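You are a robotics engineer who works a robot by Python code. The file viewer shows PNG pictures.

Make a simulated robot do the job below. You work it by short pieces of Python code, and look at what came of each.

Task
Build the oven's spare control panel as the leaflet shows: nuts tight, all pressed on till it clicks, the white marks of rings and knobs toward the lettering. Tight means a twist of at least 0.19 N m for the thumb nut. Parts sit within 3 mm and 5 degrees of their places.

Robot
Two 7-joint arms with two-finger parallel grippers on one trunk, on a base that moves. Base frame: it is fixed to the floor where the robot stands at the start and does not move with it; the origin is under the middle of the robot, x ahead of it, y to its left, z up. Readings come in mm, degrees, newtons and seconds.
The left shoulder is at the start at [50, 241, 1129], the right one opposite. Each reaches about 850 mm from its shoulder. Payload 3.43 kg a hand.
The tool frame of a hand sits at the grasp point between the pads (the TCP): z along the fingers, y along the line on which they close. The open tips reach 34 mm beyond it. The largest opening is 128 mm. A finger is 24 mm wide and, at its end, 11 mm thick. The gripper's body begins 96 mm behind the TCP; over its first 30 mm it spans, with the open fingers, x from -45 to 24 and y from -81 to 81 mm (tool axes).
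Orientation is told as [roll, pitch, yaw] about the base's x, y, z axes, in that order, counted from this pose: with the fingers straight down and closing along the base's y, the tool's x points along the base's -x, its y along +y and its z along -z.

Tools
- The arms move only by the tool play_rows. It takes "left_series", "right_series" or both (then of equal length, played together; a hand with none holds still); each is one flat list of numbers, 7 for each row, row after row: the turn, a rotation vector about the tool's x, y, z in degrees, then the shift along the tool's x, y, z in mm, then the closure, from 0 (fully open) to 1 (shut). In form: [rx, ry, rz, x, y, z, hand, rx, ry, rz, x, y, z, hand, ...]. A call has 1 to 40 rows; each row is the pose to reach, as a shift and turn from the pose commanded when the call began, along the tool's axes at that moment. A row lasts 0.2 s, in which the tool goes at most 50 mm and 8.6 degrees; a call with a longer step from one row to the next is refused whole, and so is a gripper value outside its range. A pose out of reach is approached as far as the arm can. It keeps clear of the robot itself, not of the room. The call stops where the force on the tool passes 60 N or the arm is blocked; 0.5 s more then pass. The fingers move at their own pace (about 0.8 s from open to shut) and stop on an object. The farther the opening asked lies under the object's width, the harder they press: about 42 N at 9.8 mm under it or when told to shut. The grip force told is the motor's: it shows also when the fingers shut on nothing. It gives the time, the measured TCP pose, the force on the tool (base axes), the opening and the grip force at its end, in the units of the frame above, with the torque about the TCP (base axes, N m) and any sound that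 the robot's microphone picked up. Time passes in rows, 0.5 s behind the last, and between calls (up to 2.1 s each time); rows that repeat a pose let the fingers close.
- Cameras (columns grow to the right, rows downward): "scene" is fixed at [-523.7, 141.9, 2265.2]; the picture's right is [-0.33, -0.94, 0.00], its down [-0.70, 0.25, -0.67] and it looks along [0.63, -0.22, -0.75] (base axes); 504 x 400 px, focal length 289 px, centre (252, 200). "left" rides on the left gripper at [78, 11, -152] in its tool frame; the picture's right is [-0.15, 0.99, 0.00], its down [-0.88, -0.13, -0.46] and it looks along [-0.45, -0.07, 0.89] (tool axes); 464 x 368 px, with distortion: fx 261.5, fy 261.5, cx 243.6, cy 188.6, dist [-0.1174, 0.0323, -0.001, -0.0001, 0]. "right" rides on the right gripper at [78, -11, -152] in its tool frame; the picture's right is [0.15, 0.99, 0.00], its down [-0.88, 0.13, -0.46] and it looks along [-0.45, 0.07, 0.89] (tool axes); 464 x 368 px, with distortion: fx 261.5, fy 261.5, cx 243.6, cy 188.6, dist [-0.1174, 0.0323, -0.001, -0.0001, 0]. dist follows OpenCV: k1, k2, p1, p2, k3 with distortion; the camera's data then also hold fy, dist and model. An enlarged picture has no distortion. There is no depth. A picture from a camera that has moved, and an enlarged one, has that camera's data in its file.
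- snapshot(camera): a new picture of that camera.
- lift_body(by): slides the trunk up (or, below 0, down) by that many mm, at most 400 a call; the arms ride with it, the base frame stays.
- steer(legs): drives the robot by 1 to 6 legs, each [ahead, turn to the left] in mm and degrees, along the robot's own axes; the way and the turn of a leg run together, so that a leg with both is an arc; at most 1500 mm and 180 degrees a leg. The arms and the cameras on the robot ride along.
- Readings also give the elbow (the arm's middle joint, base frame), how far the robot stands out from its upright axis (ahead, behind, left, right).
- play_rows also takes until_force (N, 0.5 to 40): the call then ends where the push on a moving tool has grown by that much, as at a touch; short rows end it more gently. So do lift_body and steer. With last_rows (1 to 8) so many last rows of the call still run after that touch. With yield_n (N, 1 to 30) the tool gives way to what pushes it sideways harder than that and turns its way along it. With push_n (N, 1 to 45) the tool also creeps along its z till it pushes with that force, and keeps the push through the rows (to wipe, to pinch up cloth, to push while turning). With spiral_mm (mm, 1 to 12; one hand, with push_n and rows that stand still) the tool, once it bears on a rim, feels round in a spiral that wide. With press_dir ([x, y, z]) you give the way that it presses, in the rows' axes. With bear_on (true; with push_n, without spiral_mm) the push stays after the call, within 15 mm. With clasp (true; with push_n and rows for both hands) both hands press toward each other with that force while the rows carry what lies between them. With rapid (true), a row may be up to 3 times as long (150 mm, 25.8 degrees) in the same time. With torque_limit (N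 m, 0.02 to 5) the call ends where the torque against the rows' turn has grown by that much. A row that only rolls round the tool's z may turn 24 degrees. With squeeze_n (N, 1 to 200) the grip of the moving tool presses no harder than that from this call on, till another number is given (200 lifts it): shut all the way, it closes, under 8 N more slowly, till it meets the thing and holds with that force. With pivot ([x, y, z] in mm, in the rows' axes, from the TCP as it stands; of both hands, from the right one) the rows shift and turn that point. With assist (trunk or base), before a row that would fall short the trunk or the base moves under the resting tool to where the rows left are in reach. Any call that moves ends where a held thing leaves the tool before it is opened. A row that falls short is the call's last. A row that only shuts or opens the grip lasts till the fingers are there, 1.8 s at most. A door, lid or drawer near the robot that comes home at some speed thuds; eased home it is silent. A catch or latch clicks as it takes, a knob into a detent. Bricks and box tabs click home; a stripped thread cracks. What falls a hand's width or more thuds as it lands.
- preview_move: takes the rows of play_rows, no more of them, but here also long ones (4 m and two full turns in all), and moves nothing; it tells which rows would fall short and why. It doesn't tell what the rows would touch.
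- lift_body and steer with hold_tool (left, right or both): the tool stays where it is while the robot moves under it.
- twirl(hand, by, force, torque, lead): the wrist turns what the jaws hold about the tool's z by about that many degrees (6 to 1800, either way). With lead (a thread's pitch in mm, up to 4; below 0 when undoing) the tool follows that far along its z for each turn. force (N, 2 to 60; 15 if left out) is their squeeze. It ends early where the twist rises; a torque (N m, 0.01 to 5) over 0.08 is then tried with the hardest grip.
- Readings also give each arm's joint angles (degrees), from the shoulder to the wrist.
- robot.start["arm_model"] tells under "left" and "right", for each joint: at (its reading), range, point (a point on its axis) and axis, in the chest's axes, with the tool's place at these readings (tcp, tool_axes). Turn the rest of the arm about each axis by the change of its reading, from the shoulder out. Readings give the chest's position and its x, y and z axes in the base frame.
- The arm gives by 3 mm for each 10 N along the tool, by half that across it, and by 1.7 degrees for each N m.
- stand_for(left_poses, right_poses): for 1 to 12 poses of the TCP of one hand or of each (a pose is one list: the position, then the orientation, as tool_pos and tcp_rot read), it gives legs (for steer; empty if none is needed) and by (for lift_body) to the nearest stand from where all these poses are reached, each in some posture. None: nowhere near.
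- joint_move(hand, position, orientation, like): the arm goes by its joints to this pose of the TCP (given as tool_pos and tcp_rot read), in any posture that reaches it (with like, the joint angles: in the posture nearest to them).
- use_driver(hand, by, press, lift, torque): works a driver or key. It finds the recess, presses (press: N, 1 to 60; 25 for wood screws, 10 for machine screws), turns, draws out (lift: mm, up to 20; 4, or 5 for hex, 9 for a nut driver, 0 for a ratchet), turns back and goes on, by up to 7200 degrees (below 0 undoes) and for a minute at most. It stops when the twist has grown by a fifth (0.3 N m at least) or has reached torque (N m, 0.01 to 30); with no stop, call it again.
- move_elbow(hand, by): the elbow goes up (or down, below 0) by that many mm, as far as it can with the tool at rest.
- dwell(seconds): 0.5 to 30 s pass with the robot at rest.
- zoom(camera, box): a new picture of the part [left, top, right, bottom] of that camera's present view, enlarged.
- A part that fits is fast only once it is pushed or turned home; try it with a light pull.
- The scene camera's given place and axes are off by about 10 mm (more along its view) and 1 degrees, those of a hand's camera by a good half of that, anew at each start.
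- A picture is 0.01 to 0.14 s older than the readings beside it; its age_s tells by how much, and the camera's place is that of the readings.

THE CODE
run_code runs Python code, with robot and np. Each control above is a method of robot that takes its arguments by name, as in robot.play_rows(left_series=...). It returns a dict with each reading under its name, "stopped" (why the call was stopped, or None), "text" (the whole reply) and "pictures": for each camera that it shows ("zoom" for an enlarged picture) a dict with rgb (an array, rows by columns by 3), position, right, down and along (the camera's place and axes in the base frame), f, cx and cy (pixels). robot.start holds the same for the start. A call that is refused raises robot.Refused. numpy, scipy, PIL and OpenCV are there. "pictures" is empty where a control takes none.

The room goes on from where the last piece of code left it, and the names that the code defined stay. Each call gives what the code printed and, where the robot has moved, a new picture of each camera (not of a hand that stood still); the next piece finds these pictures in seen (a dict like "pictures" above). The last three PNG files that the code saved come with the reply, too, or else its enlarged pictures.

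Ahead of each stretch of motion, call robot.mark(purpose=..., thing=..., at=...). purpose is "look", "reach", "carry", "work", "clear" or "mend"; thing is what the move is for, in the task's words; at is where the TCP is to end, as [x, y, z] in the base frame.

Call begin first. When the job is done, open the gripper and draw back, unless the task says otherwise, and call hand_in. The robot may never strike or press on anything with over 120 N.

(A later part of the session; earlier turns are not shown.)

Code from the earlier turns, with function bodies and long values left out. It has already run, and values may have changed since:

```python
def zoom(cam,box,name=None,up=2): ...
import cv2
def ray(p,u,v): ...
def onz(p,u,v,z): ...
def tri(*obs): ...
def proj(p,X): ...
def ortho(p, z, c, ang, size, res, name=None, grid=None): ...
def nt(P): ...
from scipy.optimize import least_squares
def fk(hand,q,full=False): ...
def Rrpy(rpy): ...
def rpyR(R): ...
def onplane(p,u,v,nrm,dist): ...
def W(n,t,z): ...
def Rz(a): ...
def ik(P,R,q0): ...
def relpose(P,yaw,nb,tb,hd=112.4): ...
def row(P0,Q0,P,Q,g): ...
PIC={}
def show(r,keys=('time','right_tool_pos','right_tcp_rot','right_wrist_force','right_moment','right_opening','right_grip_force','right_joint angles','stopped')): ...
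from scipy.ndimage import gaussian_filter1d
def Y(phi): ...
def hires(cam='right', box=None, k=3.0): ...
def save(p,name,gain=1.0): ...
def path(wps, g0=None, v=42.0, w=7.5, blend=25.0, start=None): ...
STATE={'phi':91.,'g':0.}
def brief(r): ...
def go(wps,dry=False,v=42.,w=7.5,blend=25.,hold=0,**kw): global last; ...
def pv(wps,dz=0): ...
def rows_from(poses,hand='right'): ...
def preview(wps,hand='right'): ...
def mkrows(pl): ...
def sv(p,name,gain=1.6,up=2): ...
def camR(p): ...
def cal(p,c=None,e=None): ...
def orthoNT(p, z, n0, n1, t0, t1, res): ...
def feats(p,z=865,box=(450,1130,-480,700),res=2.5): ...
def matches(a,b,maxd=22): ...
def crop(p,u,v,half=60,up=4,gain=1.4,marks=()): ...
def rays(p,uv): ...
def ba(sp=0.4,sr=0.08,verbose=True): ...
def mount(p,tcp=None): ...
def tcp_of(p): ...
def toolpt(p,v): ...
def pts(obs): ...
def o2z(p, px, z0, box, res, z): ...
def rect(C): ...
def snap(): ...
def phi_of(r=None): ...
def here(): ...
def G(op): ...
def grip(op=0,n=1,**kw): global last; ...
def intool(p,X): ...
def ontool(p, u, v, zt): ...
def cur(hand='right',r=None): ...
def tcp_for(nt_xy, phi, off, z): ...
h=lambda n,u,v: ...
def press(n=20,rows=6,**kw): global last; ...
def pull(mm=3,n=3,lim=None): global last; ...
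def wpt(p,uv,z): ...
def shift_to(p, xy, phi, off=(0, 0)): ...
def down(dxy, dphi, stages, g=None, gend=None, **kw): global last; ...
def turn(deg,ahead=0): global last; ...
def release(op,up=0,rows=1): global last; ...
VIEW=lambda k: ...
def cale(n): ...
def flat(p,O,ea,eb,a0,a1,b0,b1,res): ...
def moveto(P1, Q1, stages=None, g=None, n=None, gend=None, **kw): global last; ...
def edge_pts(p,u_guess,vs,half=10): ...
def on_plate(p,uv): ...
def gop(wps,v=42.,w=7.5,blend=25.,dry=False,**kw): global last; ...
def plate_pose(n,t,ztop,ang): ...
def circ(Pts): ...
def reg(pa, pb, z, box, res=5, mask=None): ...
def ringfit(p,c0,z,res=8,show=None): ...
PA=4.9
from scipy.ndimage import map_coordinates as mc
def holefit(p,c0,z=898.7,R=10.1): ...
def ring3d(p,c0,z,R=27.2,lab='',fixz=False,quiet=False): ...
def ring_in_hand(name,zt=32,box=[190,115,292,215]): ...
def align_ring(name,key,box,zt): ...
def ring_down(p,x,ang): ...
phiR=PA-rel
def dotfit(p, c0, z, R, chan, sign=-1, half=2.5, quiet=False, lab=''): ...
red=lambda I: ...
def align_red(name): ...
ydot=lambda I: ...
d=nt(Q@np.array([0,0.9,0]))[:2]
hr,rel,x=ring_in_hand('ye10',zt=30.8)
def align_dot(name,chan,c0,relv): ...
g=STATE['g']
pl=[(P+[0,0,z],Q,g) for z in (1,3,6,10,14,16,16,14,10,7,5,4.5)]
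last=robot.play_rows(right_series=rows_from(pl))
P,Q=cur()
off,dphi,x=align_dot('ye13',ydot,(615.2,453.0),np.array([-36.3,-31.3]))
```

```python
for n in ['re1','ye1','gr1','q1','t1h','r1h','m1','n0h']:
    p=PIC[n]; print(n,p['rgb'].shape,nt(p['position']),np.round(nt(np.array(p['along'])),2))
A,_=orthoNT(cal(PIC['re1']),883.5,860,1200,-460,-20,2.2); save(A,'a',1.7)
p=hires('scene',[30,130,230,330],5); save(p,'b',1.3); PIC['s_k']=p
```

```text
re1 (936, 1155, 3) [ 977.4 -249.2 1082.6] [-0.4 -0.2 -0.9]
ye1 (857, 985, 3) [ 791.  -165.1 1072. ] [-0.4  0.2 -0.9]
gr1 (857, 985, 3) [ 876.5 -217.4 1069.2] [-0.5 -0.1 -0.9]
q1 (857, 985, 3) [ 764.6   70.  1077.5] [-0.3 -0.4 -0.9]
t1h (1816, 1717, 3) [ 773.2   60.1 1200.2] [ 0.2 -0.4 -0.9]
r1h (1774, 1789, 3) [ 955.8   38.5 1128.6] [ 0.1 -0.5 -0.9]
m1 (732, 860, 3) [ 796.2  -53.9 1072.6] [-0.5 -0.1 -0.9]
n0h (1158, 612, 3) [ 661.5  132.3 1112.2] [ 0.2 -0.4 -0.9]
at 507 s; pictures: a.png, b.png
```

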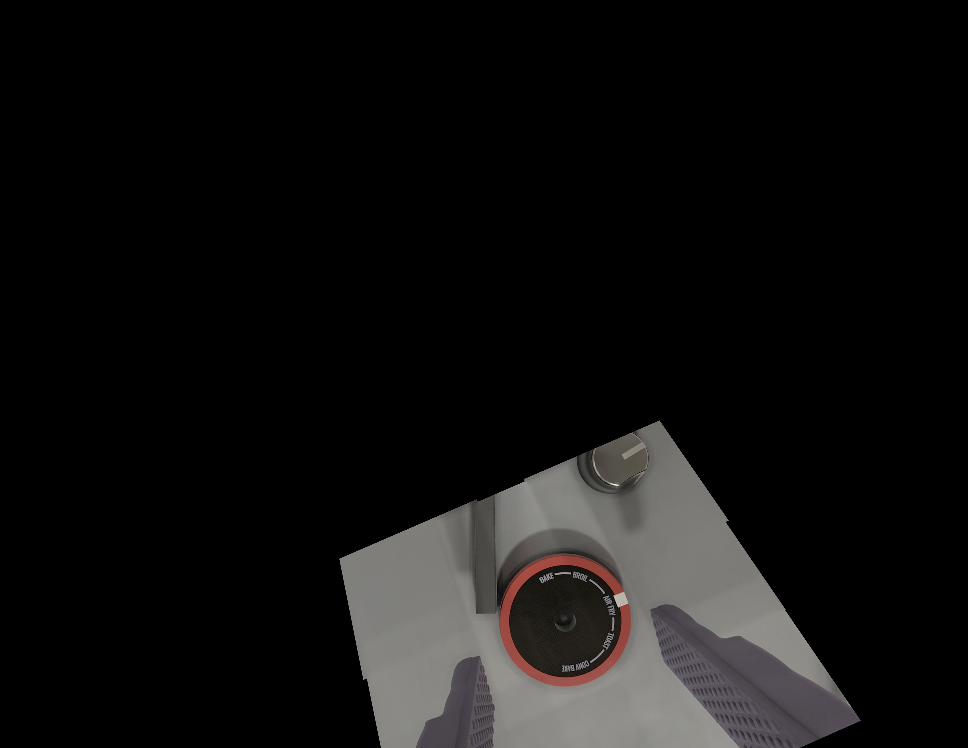

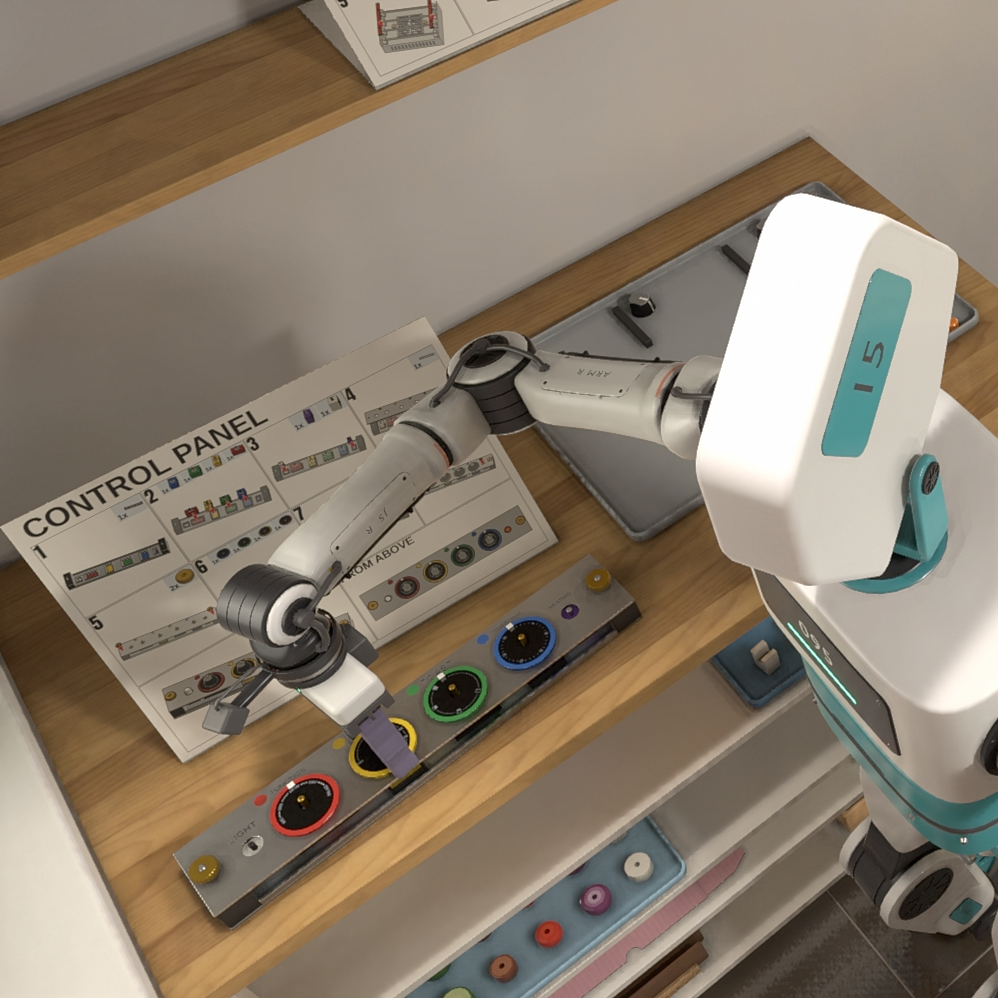

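```python
A,_=orthoNT(cal(PIC['t1h']),861,640,1160,-470,20,1.8); B,_=orthoNT(cal(PIC['r1h']),861,640,1160,-470,20,1.8)
I=np.hstack([A,B]).copy()
for n in range(700,1160,50):
    y=int((1160-n)*1.8); cv2.line(I,(0,y),(15,y),(0,255,0),1); cv2.putText(I,str(n),(18,y+4),0,0.45,(0,255,0),1)
save(I,'a',1.5)
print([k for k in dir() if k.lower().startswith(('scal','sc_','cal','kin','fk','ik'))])
```

```text
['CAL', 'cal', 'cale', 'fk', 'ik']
at 507 s; pictures: a.png
```

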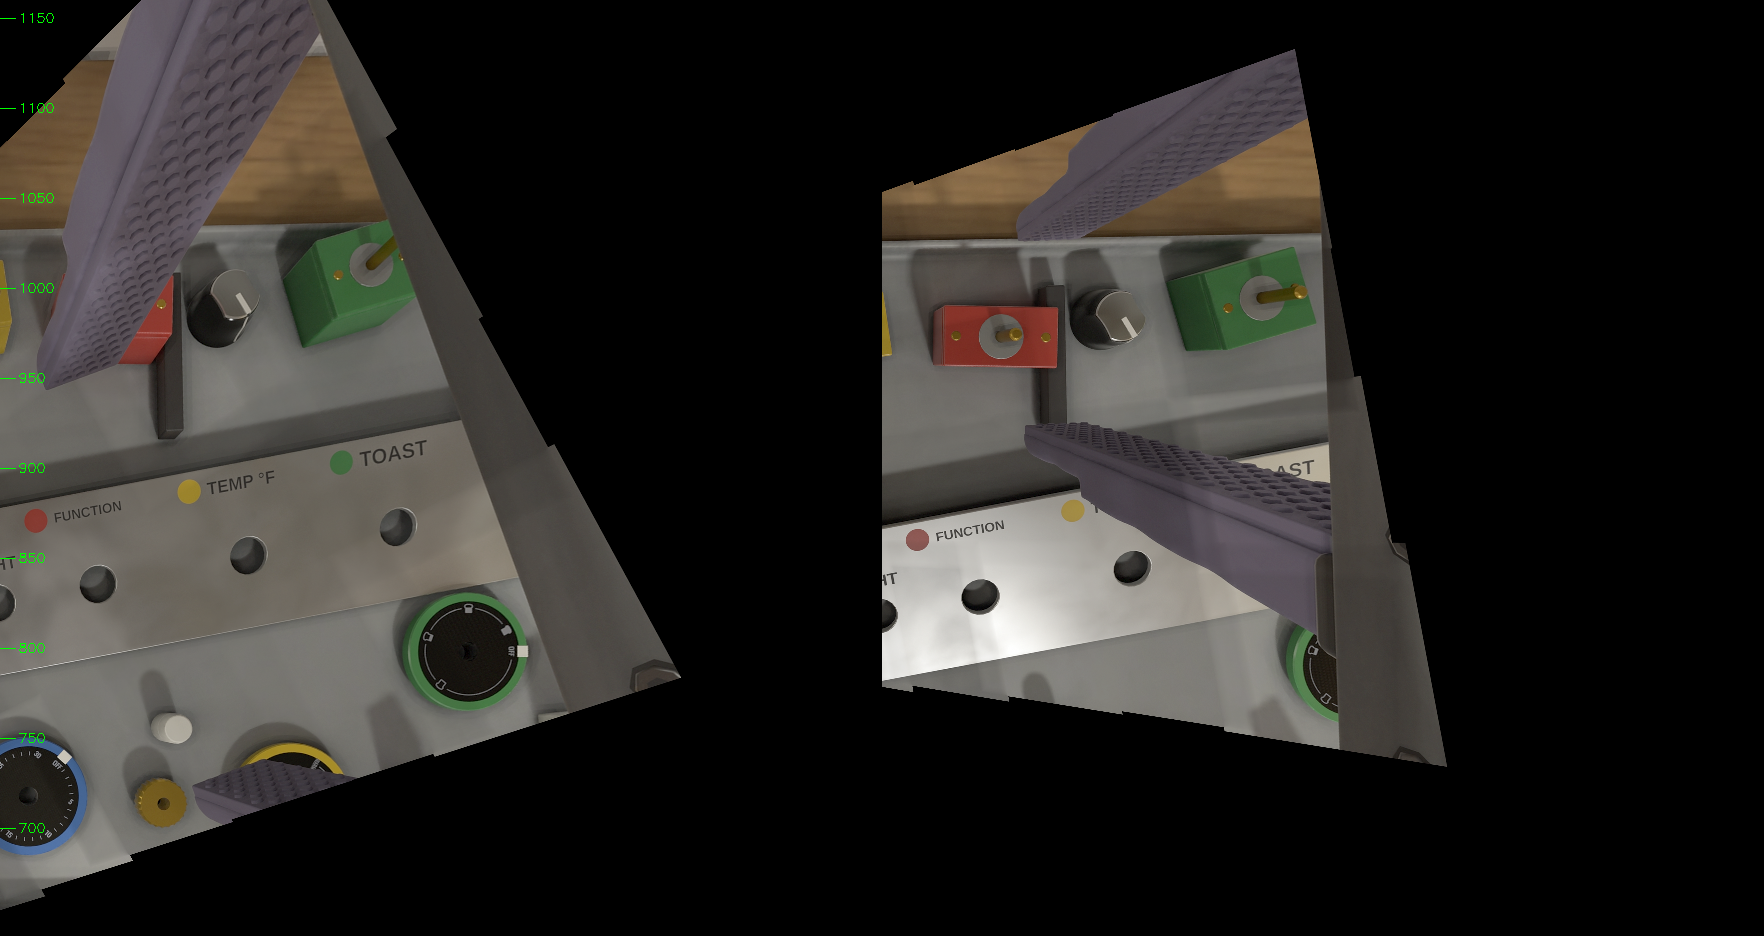

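```python
P,Q=cur(); c=nt(P)
robot.mark(purpose='clear',thing='yellow ring',at=list(map(float,P+[0,0,1])))
release(74,up=1.0)
robot.mark(purpose='reach',thing='black knob',at=list(map(float,W(981.7,-99,911))))
P,Q=cur(); c=nt(P)
r=go([(W(c[0],c[1],980),phiR,G(74)),(W(640,120,990),-110,G(60)),(W(940,-85,975),-148,G(40)),(W(981.7,-99,955),-150,G(40)),(W(981.7,-99,935),-150,G(40))])
if r is not None:
    here(); p=PIC['k1']=hires('right',[190,115,292,215],6); save(p,'a',1.7)
```

```text
t 507.9 ntz [578.6 420.  933.5] rpy [0.0, 0.1, -54.3] phi -76.7 F [0.3, -0.6, 0.3] M [-0.02, 0.01, -0.01] open 73.8 grip 0.3 q [66.2, 62.0, -64.5, 93.5, -100.7, 94.7, 14.7] chest 1204.8
  >> right joints allow a turn about the tool's z of: [160.0, -180.0]
t 512.8 ntz [984.  -94.  935.6] rpy [0.0, 0.1, -127.2] phi -149.6 F [0.3, 0.0, 0.4] M [-0.01, -0.02, -0.02] open 40.2 grip 0.0 q [78.1, 125.2, -101.1, 56.0, -72.3, 76.7, -12.8] chest 1204.6
  >> right joints allow a turn about the tool's z of: [190.0, -160.0]
   cam-tcp [984.27 -94.14 935.82] tilt [0.04 0.15] phi -149.69
at 513 s; pictures: scene, right, a.png
```

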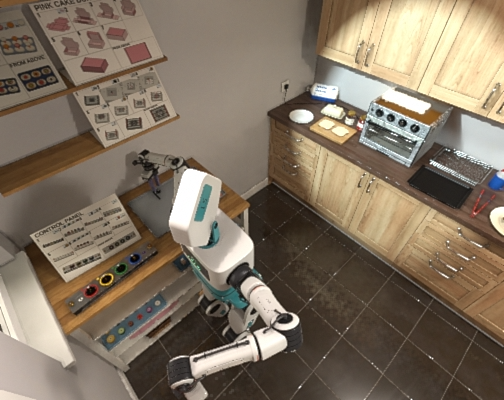

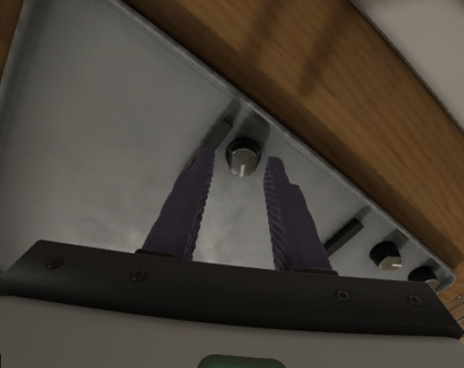

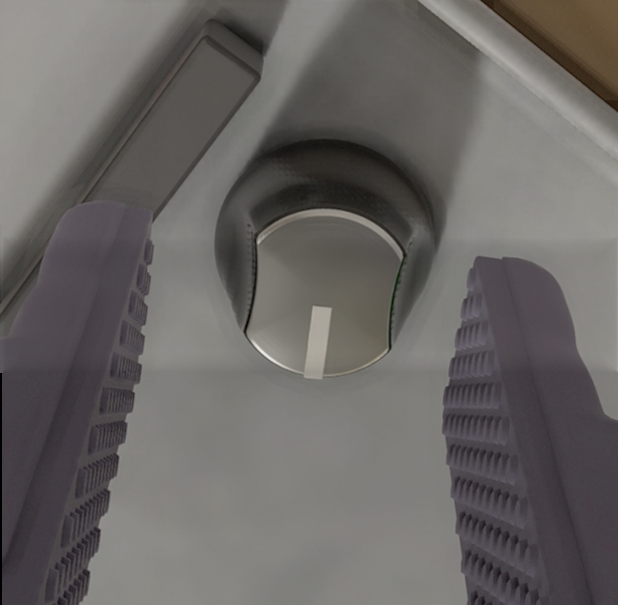

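```python
def grid(p,z,c,h=22,res=18,gain=1.8):
    A,_=orthoNT(cal(p),z,c[0]-h,c[0]+h,c[1]-h,c[1]+h,res); A=(255*(A/255.)**(1/gain)).astype(np.uint8).copy()
    for k in range(-20,21,5):
        u=int((h-k)*res)
        cv2.line(A,(u,0),(u,8),(0,255,0),1); cv2.line(A,(0,u),(8,u),(0,255,0),1)
    m=int(h*res); cv2.drawMarker(A,(m,m),(255,0,0),0,10,1)
    return A
save(np.hstack([grid(PIC['k1'],883.5,(982,-99)),grid(PIC['r1h'],883.5,(982,-99))]),'a')
```

```text
at 513 s; pictures: a.png
```

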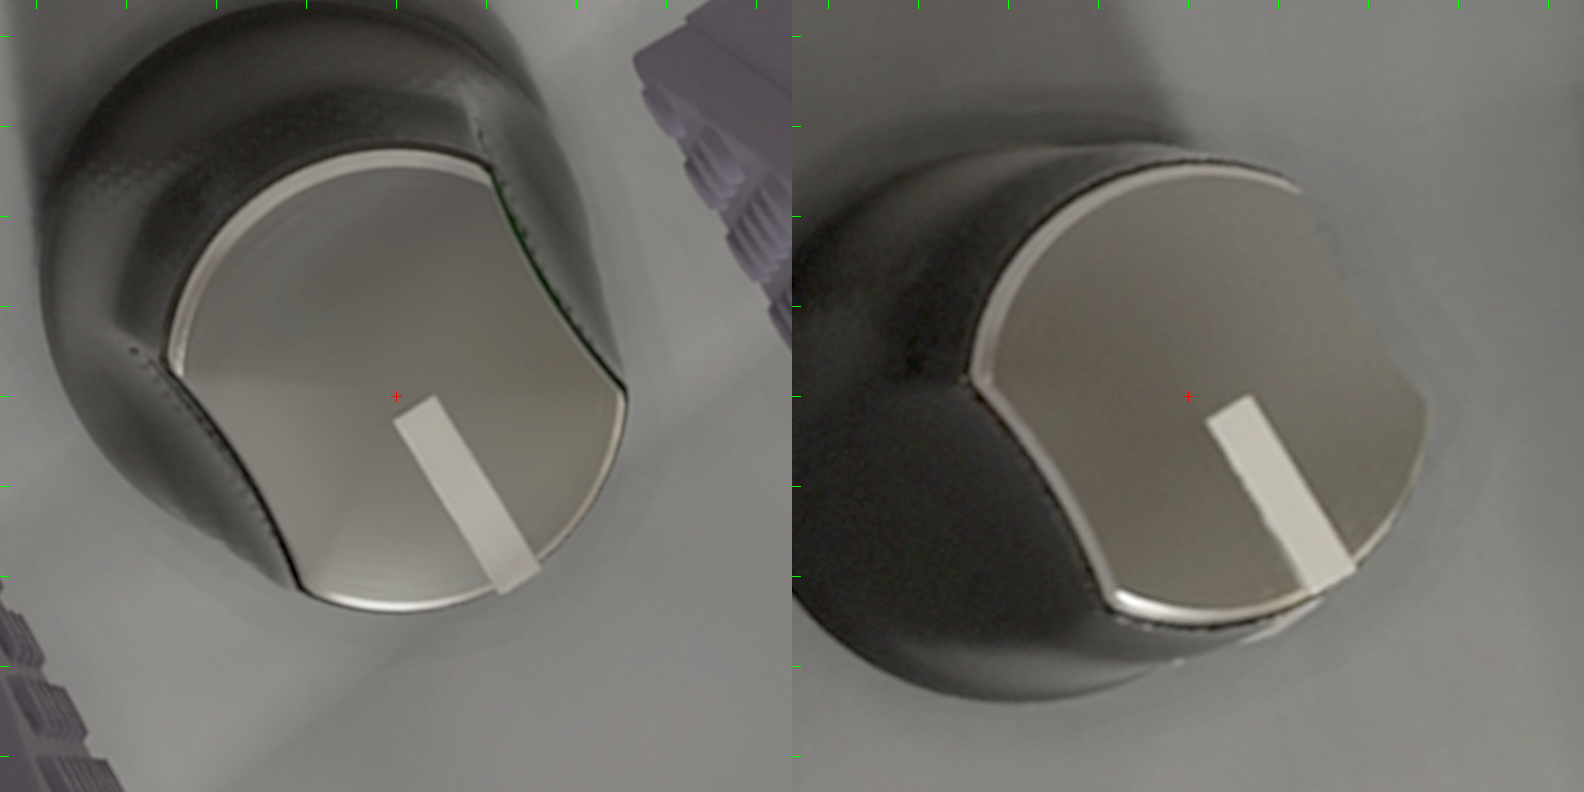

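```python
def knob(p,c0,z,a0,fitz=False,quiet=False,RK=12.65):
    # centre and mark angle of a knob's top from its white bar (and its height from the rim, if asked)
    q=cal(p); S=cv2.GaussianBlur(np.sqrt(p['rgb'].mean(2).astype(np.float32)),(0,0),0.8)
    res=14; h=20
    A,_=orthoNT(q,z,c0[0]-h,c0[0]+h,c0[1]-h,c0[1]+h,res); g=np.sqrt(cv2.GaussianBlur(A.astype(np.float32).mean(2),(0,0),1))
    best=(-9,)
    for a in a0+np.arange(-12,13,2):
        T=np.zeros((int(16*res),)*2,np.float32); yy,xx=np.mgrid[:len(T),:len(T)]; dn=-(yy-len(T)/2)/res; dt=-(xx-len(T)/2)/res
        u=dn*np.cos(np.radians(a))+dt*np.sin(np.radians(a)); v=-dn*np.sin(np.radians(a))+dt*np.cos(np.radians(a))
        ins=(abs(u)<5.6)&(abs(v)<1.3); out=(u>-6.8)&(u<4.5)&(abs(v)<2.6)&~ins
        T=ins/ins.sum()-out/out.sum(); R=cv2.matchTemplate(g,T.astype(np.float32),cv2.TM_CCORR); _,m,_,(x,y)=cv2.minMaxLoc(R)
        if m>best[0]: best=(m,a,np.array([c0[0]+h-(y+len(T)/2)/res,c0[1]+h-(x+len(T)/2)/res]))
    a=best[1]; m=best[2]
    def edge(P0,D,half,z):
        rr=np.arange(-half,half,0.03); X0=W(*P0,z); X1=W(*(P0+D),z)-X0
        gr=-np.gradient(mc(S,proj(q,X0+np.outer(rr,X1))[:,::-1].T,order=1)); gr=gaussian_filter1d(gr,3); i=np.argmax(gr); return rr[i],gr[i]
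    for it in range(2):
        e=np.array([np.cos(np.radians(a)),np.sin(np.radians(a))]); f=np.array([-e[1],e[0]]); us=np.arange(-4.8,4.3,0.3)
        L=np.array([edge(m+u*e+1.3*f,f,0.7,z)[0] for u in us]); Rr=np.array([edge(m+u*e-1.3*f,-f,0.7,z)[0] for u in us])
        k,b=np.polyfit(us,(L-Rr)/2,1); wd=2.6+np.median(L+Rr)
        i0=np.median([edge(m-5.6*e+v*f,-e,0.9,z)[0] for v in (-0.7,-0.35,0,0.35,0.7)])
        m=m+b*f-i0*e; a+=np.degrees(k)
    e=np.array([np.cos(np.radians(a)),np.sin(np.radians(a))]); c=m-7.4*e
    if not quiet:
        with np.printoptions(precision=2): print('  knob centre',c,'mark %.1f width %.2f'%(a,wd),'in tool',intool(p,W(*c,z)))
    return c,a
c,a=knob(PIC['k1'],(982,-99),883.5,-150); knob(PIC['r1h'],(982,-99),883.5,-150)
d,dp=shift_to(PIC['k1'],c,a,(0,0,50)); print(d,dp)
down(d*0.55,dp,[(-16,6),(-24.8,3)],g=G(34),until_force=5)
p=PIC['k2']=hires('right',[190,115,292,215],6); save(p,'a',1.7); c,a=knob(p,c,883.5,a)
```

```text
knob centre [982.84 -99.04] mark -148.2 width 2.73 in tool [-4.01  3.19 52.53]
  knob centre [ 982.92 -100.26] mark -148.6 width 2.88 in tool [-61.59   9.94  94.18]
[-1.8 -4.8] 1.563159311419298
t 514.5 ntz [981.6 -98.6 910.6] rpy [0.0, 0.1, -125.9] phi -148.3 F [0.8, 0.2, -0.6] M [0.03, 0.03, -0.01] open 34.4 grip 0.0 q [83.8, 125.1, -106.2, 55.6, -74.6, 74.6, -14.2] chest 1209.5
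  >> right joints allow a turn about the tool's z of: [190.0, -150.0]
   cam-tcp [981.82 -98.47 911.13] tilt [0.08 0.11] phi -148.37
  knob centre [982.67 -99.19] mark -148.2 width 2.70 in tool [ 0.02  0.97 28.17]
at 515 s; pictures: scene, right, a.png
```

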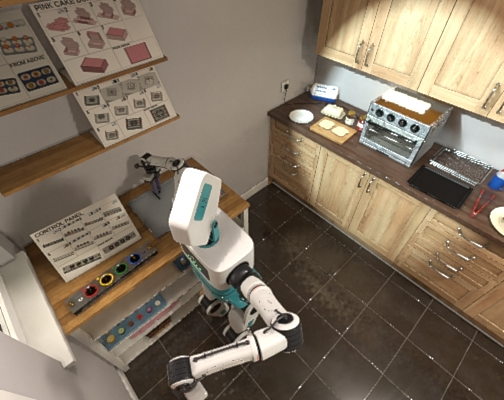

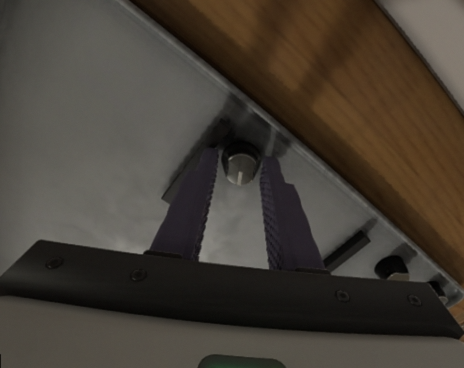

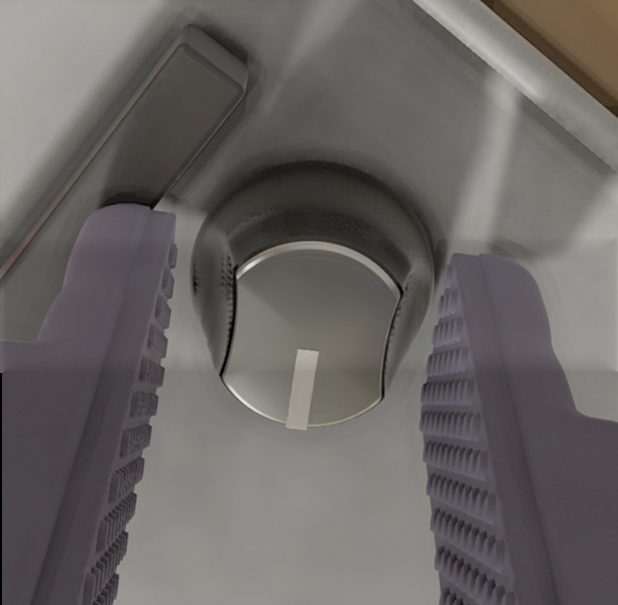

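```python
P,Q=cur(); d=nt(Q@np.array([0,0.8,0]))[:2]
down(d,0,[(-1.2,0.6)],gend=G(8))
p=PIC['k3']=hires('right',[190,115,292,215],6); save(p,'a',1.7); c,a=knob(p,c,883.5,a)
save(grid(p,883.5,c),'b')
# shafts relative to their rings
gold=lambda I:I[...,0]-I[...,2]*0.8
for n,key,c0 in [('ye8','red',(572,504)),('re7','red',(572.5,503)),('ye13','yellow',(579.4,421.8))]:
    x,_=ring3d(PIC[n],c0,903,R=27.0,quiet=True)
    for dz in (10.0,11.0):
        s,R=dotfit(PIC[n],x[:2],x[2]+dz,3.0,lambda I:I[...,0],half=1.6,quiet=True)
        with np.printoptions(precision=2): print(n,key,dz,'shaft-ring',s-x[:2],'R %.2f'%R)
```

```text
t 515.6 ntz [983.  -99.6 910.6] rpy [0.0, 0.1, -125.9] phi -148.3 F [0.3, 0.4, 0.8] M [-0.05, 0.04, 0.02] open 22.7 grip 41.9 q [83.9, 124.7, -106.3, 54.8, -74.5, 74.7, -14.7] chest 1209.5
  >> right_mean force: [-0.06, 0.07, -0.04]
  >> right joints allow a turn about the tool's z of: [190.0, -150.0]
   cam-tcp [983.26 -99.44 910.27] tilt [0.06 0.08] phi -148.34
  knob centre [982.82 -99.52] mark -147.9 width 2.67 in tool [-0.75 -0.19 26.43]
ye8 red 10.0 shaft-ring [-0.19 -0.85] R 3.00
ye8 red 11.0 shaft-ring [-0.28 -0.87] R 2.98
re7 red 10.0 shaft-ring [-0.13 -1.27] R 3.00
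re7 red 11.0 shaft-ring [-0.27 -0.83] R 2.99
ye13 yellow 10.0 shaft-ring [ 0.84 -0.26] R 3.02
ye13 yellow 11.0 shaft-ring [0.68 0.18] R 3.00
at 516 s; pictures: scene, right, a.png, b.png
```

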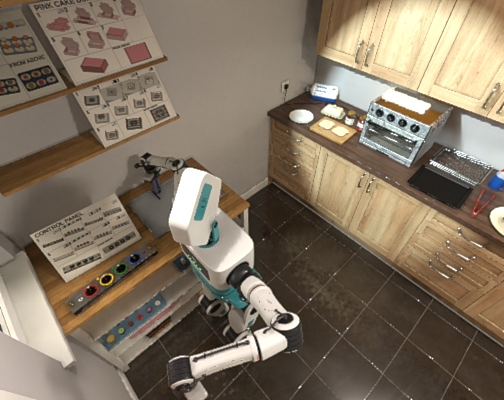

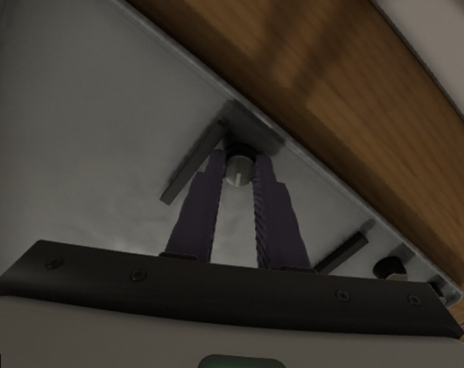

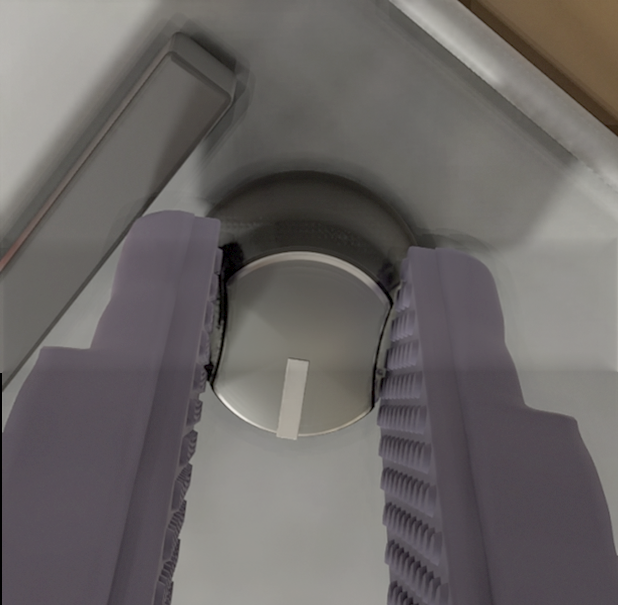

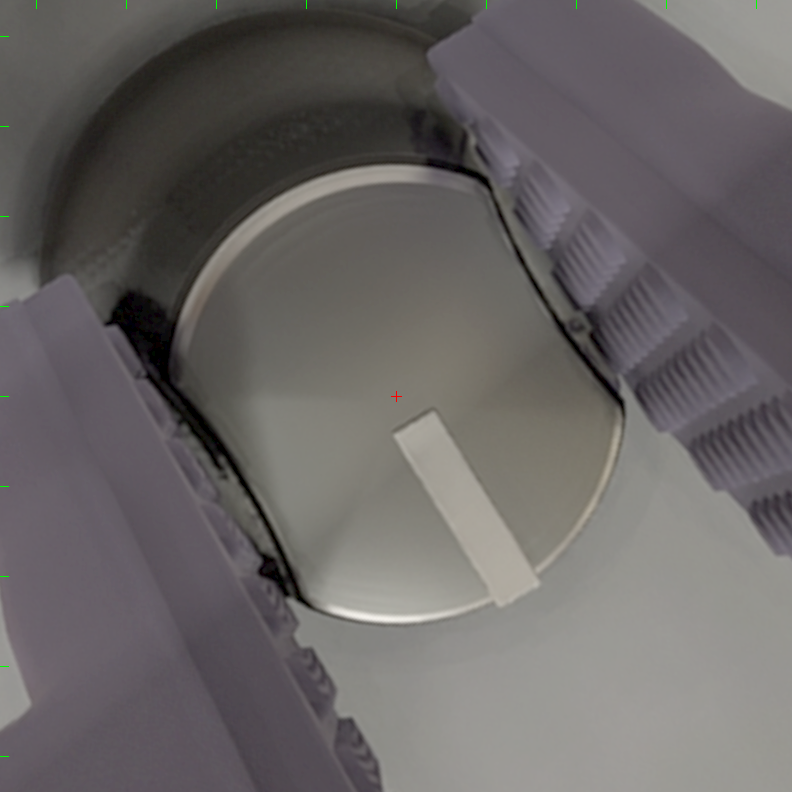

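```python
def arcfit(p,c0,z,R,angs,sign,half=1.5,fixR=False,lab='',quiet=False,chan=lambda I:np.sqrt(I.mean(2))):
    q=cal(p); S=cv2.GaussianBlur(chan(p['rgb'].astype(np.float32)),(0,0),1.0); c=np.array(c0,float)
    for h in (half,0.8,0.5):
        E=[];Gs=[]; rr=np.arange(R-h,R+h,0.03)
        for a in np.radians(angs):
            X0=W(c[0],c[1],z); X1=W(c[0]+np.cos(a),c[1]+np.sin(a),z)-X0
            g=gaussian_filter1d(sign*np.gradient(mc(S,proj(q,X0+np.outer(rr,X1))[:,::-1].T,order=1)),3); i=np.argmax(g)
            if 0<i<len(rr)-1: E.append(c+rr[i]*np.array([np.cos(a),np.sin(a)])); Gs.append(g[i])
        E=np.array(E);Gs=np.array(Gs);E=E[Gs>0.3*np.median(Gs)]; R0=R
        s=least_squares(lambda y:np.r_[np.linalg.norm(E-y[:2],axis=1)-y[2],(100 if fixR else 0)*(y[2]-R0)],np.r_[c,R],loss='cauchy',f_scale=0.1); c=s.x[:2]; R=s.x[2]
    if not quiet:
        with np.printoptions(precision=2): print(lab,'centre',c,'R %.2f sd %.3f n %d'%(R,np.median(np.abs(s.fun)),len(E)))
    return c,R
for n in ['k1','k2','k3']:
    p=PIC[n]; c,a=knob(p,(982.8,-99.2),883.5,-148)
    arcfit(p,c,863.6,16.5,a+180+np.arange(-85,86,3) if n!='k3' else a+180+np.arange(-50,51,3),1,half=2,lab=n+' skirt')
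    arcfit(p,c,882.7,12.7,np.r_[a+180+np.arange(-50,51,3),a+np.arange(-50,-10,3),a+np.arange(12,51,3)],-1,half=0.9,lab=n+' rim')
save(np.hstack([grid(PIC['k1'],863.6,(982.8,-99)),grid(PIC['r1h'],863.6,(982.8,-99))]),'a')
```

```text
knob centre [982.86 -99.05] mark -148.3 width 2.76 in tool [-4.    3.21 52.53]
k1 skirt centre [982.67 -99.52] R 17.17 sd 0.074 n 45
k1 rim centre [982.63 -99.22] R 12.85 sd 0.013 n 51
  knob centre [982.68 -99.19] mark -148.2 width 2.70 in tool [ 0.04  0.97 28.17]
k2 skirt centre [982.57 -99.79] R 17.31 sd 0.058 n 46
k2 rim centre [982.49 -99.34] R 12.89 sd 0.005 n 46
  knob centre [982.81 -99.53] mark -148.0 width 2.64 in tool [-0.76 -0.19 26.43]
k3 skirt centre [983.25 -99.35] R 16.22 sd 0.025 n 29
k3 rim centre [982.66 -99.71] R 12.77 sd 0.010 n 50
at 516 s; pictures: a.png
```

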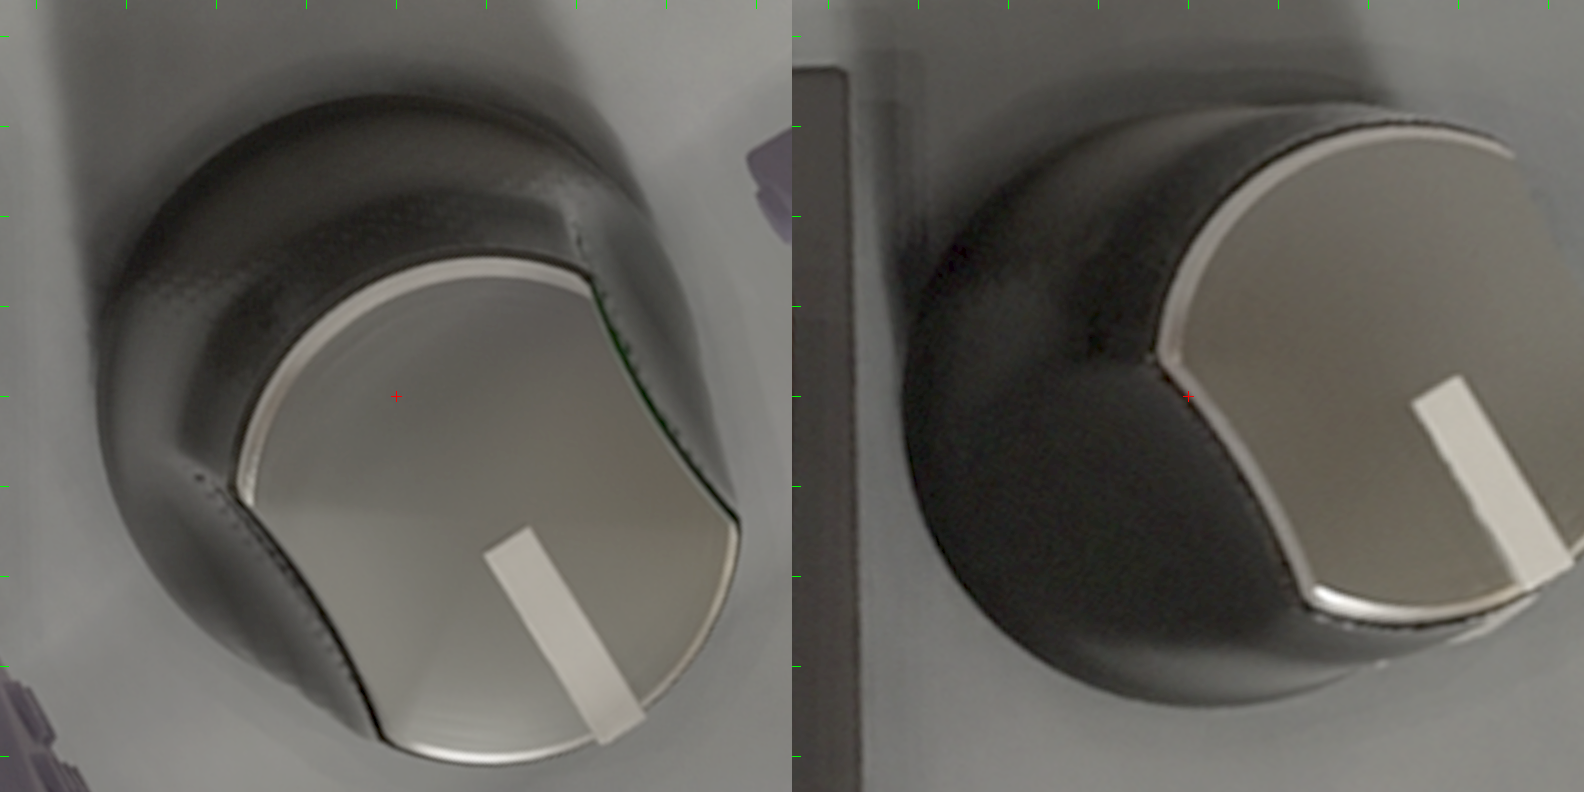

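```python
hk=np.array([-1.0,-0.15,26.4]); relk=0.35
SOFF={'red':np.array([-0.27,-0.85]),'yellow':np.array([0.68,0.18])}
RC={'red':np.array([572.3,503.8]),'yellow':np.array([579.0,421.6]),'green':np.array([585.9,339.9]),'blue':np.array([592.7,258.4])}
def ringfit(p,c0,quiet=False):
    # level dial (R 27), from the visible part of its edge; gives n,t,z
    q=cal(p); S=cv2.GaussianBlur(np.sqrt(p['rgb'].max(2).astype(np.float32)),(0,0),1.0); I=p['rgb'].astype(np.float32)
    Sat=cv2.GaussianBlur((I.max(2)-I.min(2))/(I.max(2)+8),(0,0),1.0)
    x=np.array([c0[0],c0[1],903.2]); R=27.0
    for it,half in enumerate((4.5,2,1,0.7)):
        E=[];Gs=[]; rr=np.arange(R-half,R+half,0.04); O=W(*x)
        for a in np.radians(np.arange(0,360,2)):
            D=W(np.cos(a),np.sin(a),0); uv=proj(q,O+np.outer(rr,D))
            if uv.min()<3 or uv[:,0].max()>S.shape[1]-4 or uv[:,1].max()>S.shape[0]-4: continue
            g=np.gradient(mc(S,uv[:,::-1].T,order=1)); i=np.argmax(g)
            o=proj(q,(O+(rr[i]+1.2)*D)[None])
            if 0<i<len(rr)-1 and mc(Sat,o[:,::-1].T,order=1)[0]>0.55: E.append(uv[i]); Gs.append(g[i])
        E=np.array(E);Gs=np.array(Gs);E=E[Gs>0.45*np.median(Gs)]; D=rays(q,E); o=q['position']
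        def f(y):
            X=o+D*((y[2]-o[2])/D[:,2])[:,None]; return np.r_[np.linalg.norm(X-W(*y),axis=1)-R,(1 if it==0 else 0.01)*(y[2]-903.2)]
        s=least_squares(f,x,loss='cauchy' if it else 'soft_l1',f_scale=0.1); x=s.x
    if not quiet:
        with np.printoptions(precision=2): print('  ring',x,'sd %.3f n %d'%(np.median(np.abs(s.fun)),len(E)))
    return x
def align_knob(name,key,box=[180,100,305,225]):
    p=PIC[name]=hires('right',box,6); save(p,'a',1.7); P,Q=tcp_of(p)
    x=ringfit(p,RC[key]); top=nt(P+Q@hk); ph=rpyR(Q)[2]-22.4
    c,a=knob(p,top[:2],top[2],ph+relk)
    b=nt(P+Q@(hk+[0,0,19.9])); off=x[:2]+SOFF[key]-b[:2]; dp=(PA-a+180)%360-180
    with np.printoptions(precision=2): print('  knob bottom over the dial %.1f (shaft 11.3)'%(b[2]-x[2]),'needed',off,'turn %.2f'%dp)
    return off,dp,b[2]-x[2]
ringfit(PIC['ye8'],RC['red']); ringfit(PIC['ye13'],RC['yellow'])
ph=PA-relk; T=RC['red']+SOFF['red']
robot.mark(purpose='carry',thing='black knob',at=list(map(float,tcp_for(T,ph,hk,951))))
c=nt(cur()[0]); g=STATE['g']
r=go([(W(c[0],c[1],975),-148,g),(W(660,80,995),-75,g),(tcp_for(T,ph,hk,990),ph,g),(tcp_for(T,ph,hk,969),ph,g)])
if r is not None:
    here(); off,dp,h=align_knob('k4','red')
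```

```text
ring [571.87 504.42 902.81] sd 0.021 n 173
  ring [579.34 421.83 903.33] sd 0.022 n 173
t 521.0 ntz [571.5 501.  969.5] rpy [-0.2, 0.2, 27.2] phi 4.8 F [0.3, 0.5, -0.3] M [0.0, -0.02, -0.01] open 22.3 grip 41.7 q [75.2, 46.5, -64.1, 69.4, -104.7, 100.3, -76.1] chest 1206.2
  >> right joints allow a turn about the tool's z of: [250.0, -90.0]
   cam-tcp [571.47 501.51 969.  ] tilt [-0.13  0.2 ] phi 4.74
  ring [571.43 503.27 902.38] sd 0.020 n 94
  knob centre [571.84 501.95] mark 4.8 width 2.79 in tool [-0.52 -0.07 26.4 ]
  knob bottom over the dial 19.8 (shaft 11.3) needed [-1.09  0.54] turn 0.07
at 521 s; pictures: scene, right, a.png
```

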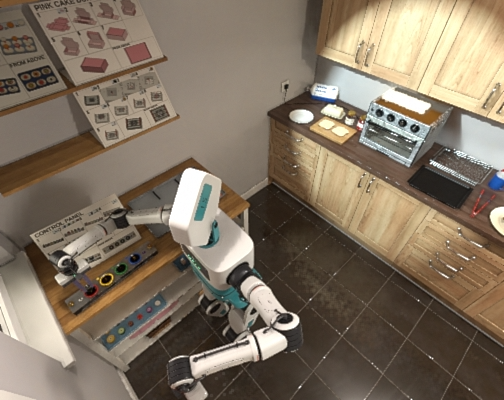

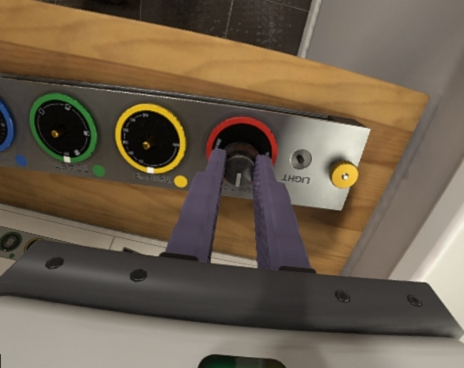

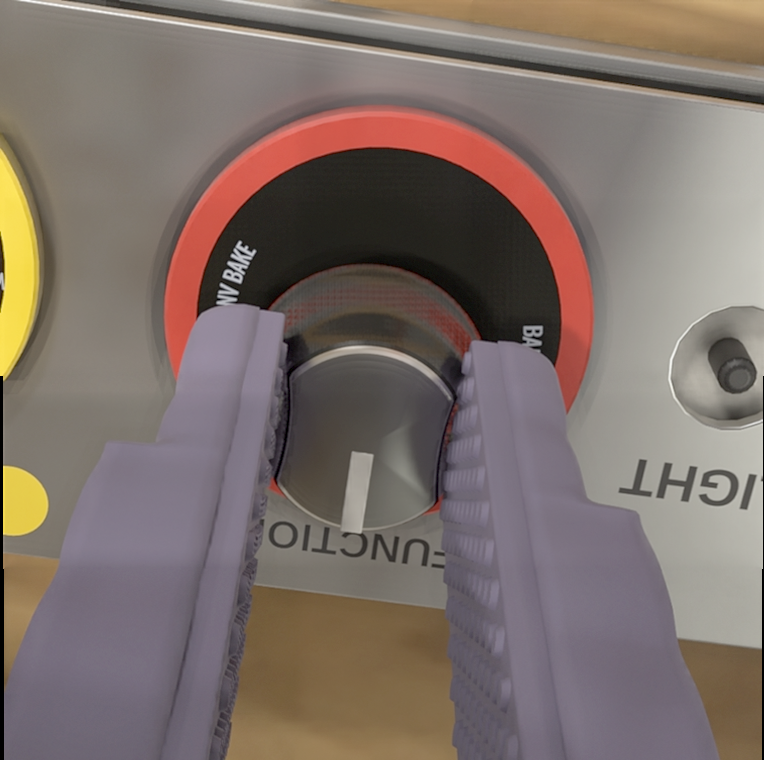

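```python
PIC['k4w']=hires('right',[0,80,380,215],6)
hk[2]=26.9
down(off*0.8,0,[(-6.4,1.6)],until_force=3)
off,dp,h=align_knob('k5','red')
```

```text
t 522.2 ntz [568.7 502.6 962.8] rpy [-0.2, 0.2, 27.1] phi 4.7 F [1.2, 0.1, 0.3] M [-0.03, -0.04, 0.01] open 22.3 grip 41.6 q [74.7, 46.3, -64.3, 69.7, -104.8, 99.8, -75.6] chest 1206.2
  >> right joints allow a turn about the tool's z of: [250.0, -90.0]
   cam-tcp [569.22 502.21 963.99] tilt [-0.13  0.17] phi 4.66
  ring [572.67 502.96 904.21] sd 0.019 n 96
  knob centre [570.38 501.81] mark 4.8 width 2.82 in tool [-0.74 -0.05 26.9 ]
  knob bottom over the dial 14.2 (shaft 11.3) needed [1.8  0.41] turn 0.09
at 522 s; pictures: scene, right, a.png
```

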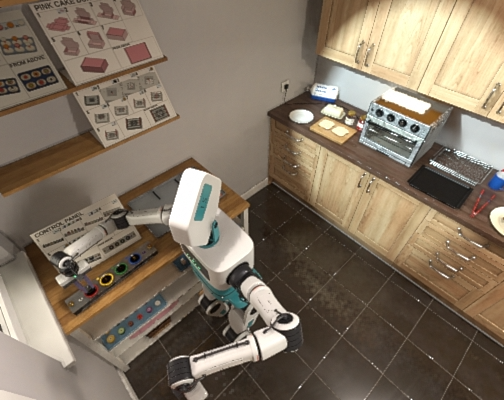

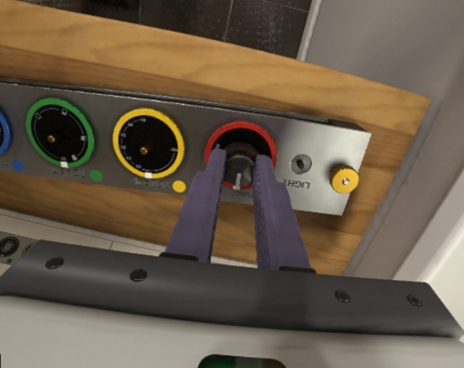

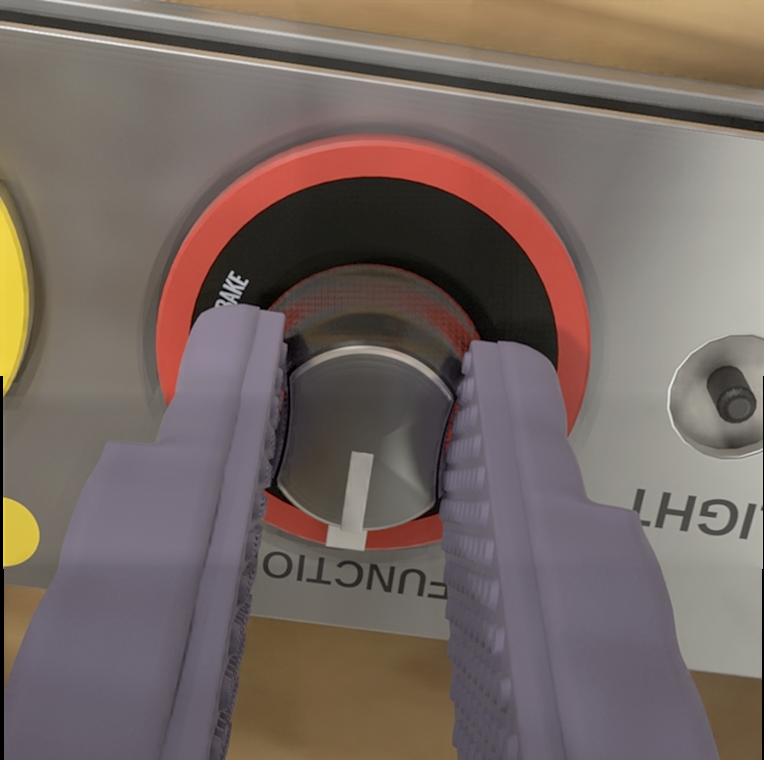

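```python
down((1.3,0.3),0,[(-1.5,0.5),(-7.0,1.0)],until_force=4)
off,dp,h=align_knob('k6','red')
```

```text
t 524.3 ntz [569.9 502.8 957.5] rpy [-0.2, 0.2, 27.1] phi 4.7 F [0.0, -0.9, 0.2] M [0.01, -0.03, -0.02] open 22.2 grip 41.8 q [74.1, 46.3, -64.5, 69.3, -105.1, 99.0, -75.9] chest 1206.2
  >> right joints allow a turn about the tool's z of: [250.0, -90.0]
   cam-tcp [570.17 502.89 957.78] tilt [-0.16  0.18] phi 4.67
  ring [572.1  503.48 903.91] sd 0.019 n 112
  knob centre [571.12 502.96] mark 4.8 width 2.82 in tool [-0.74 -0.05 26.9 ]
  knob bottom over the dial 7.4 (shaft 11.3) needed [ 0.49 -0.21] turn 0.11
at 524 s; pictures: scene, right, a.png
```

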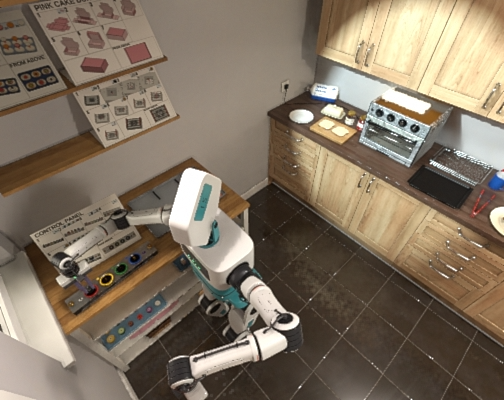

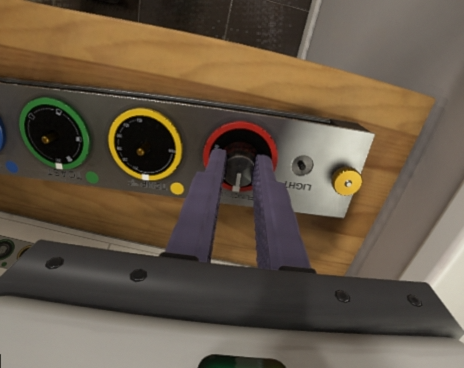

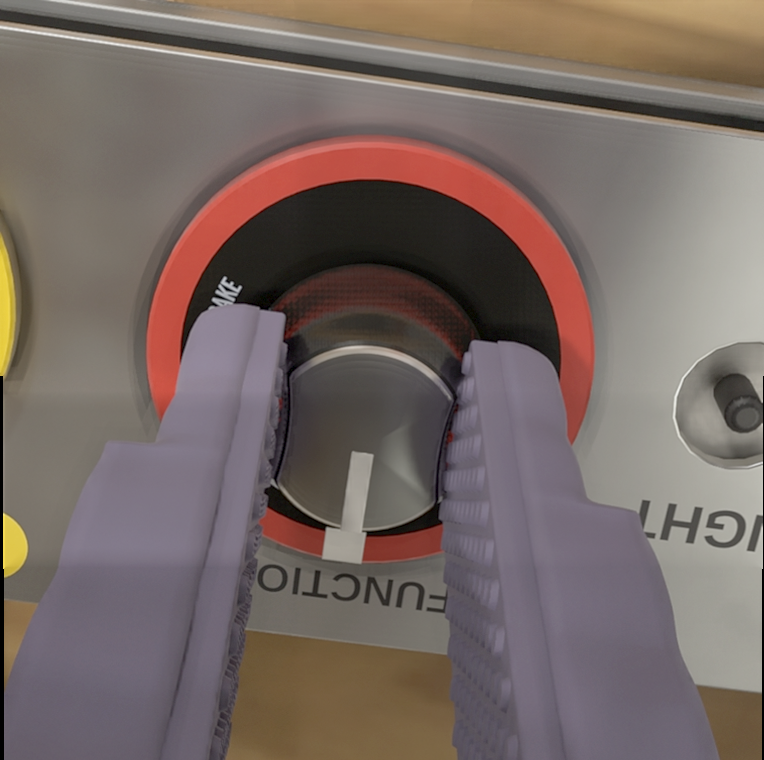

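```python
P,Q=cur()
robot.mark(purpose='work',thing='black knob',at=list(map(float,P+[0,0,-7])))
down((0.4,0),0,[(-1,0.5),(-17,1.2)],until_force=14)
off,dp,h=align_knob('k7','red')
```

```text
t 527.5 ntz [571.1 502.7 952. ] rpy [-0.1, 0.0, 27.0] phi 4.6 F [1.9, -0.3, 3.7] M [0.01, -0.06, -0.01] open 22.2 grip 42.0 q [73.5, 46.2, -64.7, 69.2, -105.4, 98.2, -75.8] chest 1206.1
  >> right joints allow a turn about the tool's z of: [250.0, -90.0]
  >> heard: snap
  >> stopped in row 13 (right hand): the force on the tool changed by as much as was asked; the commanded pose now lies on the row's line, as far along as the tool got
   cam-tcp [570.94 502.73 950.65] tilt [-0.04 -0.03] phi 4.58
  ring [572.26 502.97 901.65] sd 0.021 n 114
  knob centre [571.55 502.74] mark 4.8 width 2.82 in tool [-0.71 -0.06 26.9 ]
  knob bottom over the dial 0.8 (shaft 11.3) needed [ 0.11 -0.57] turn 0.13
at 527 s; pictures: scene, right, a.png
```

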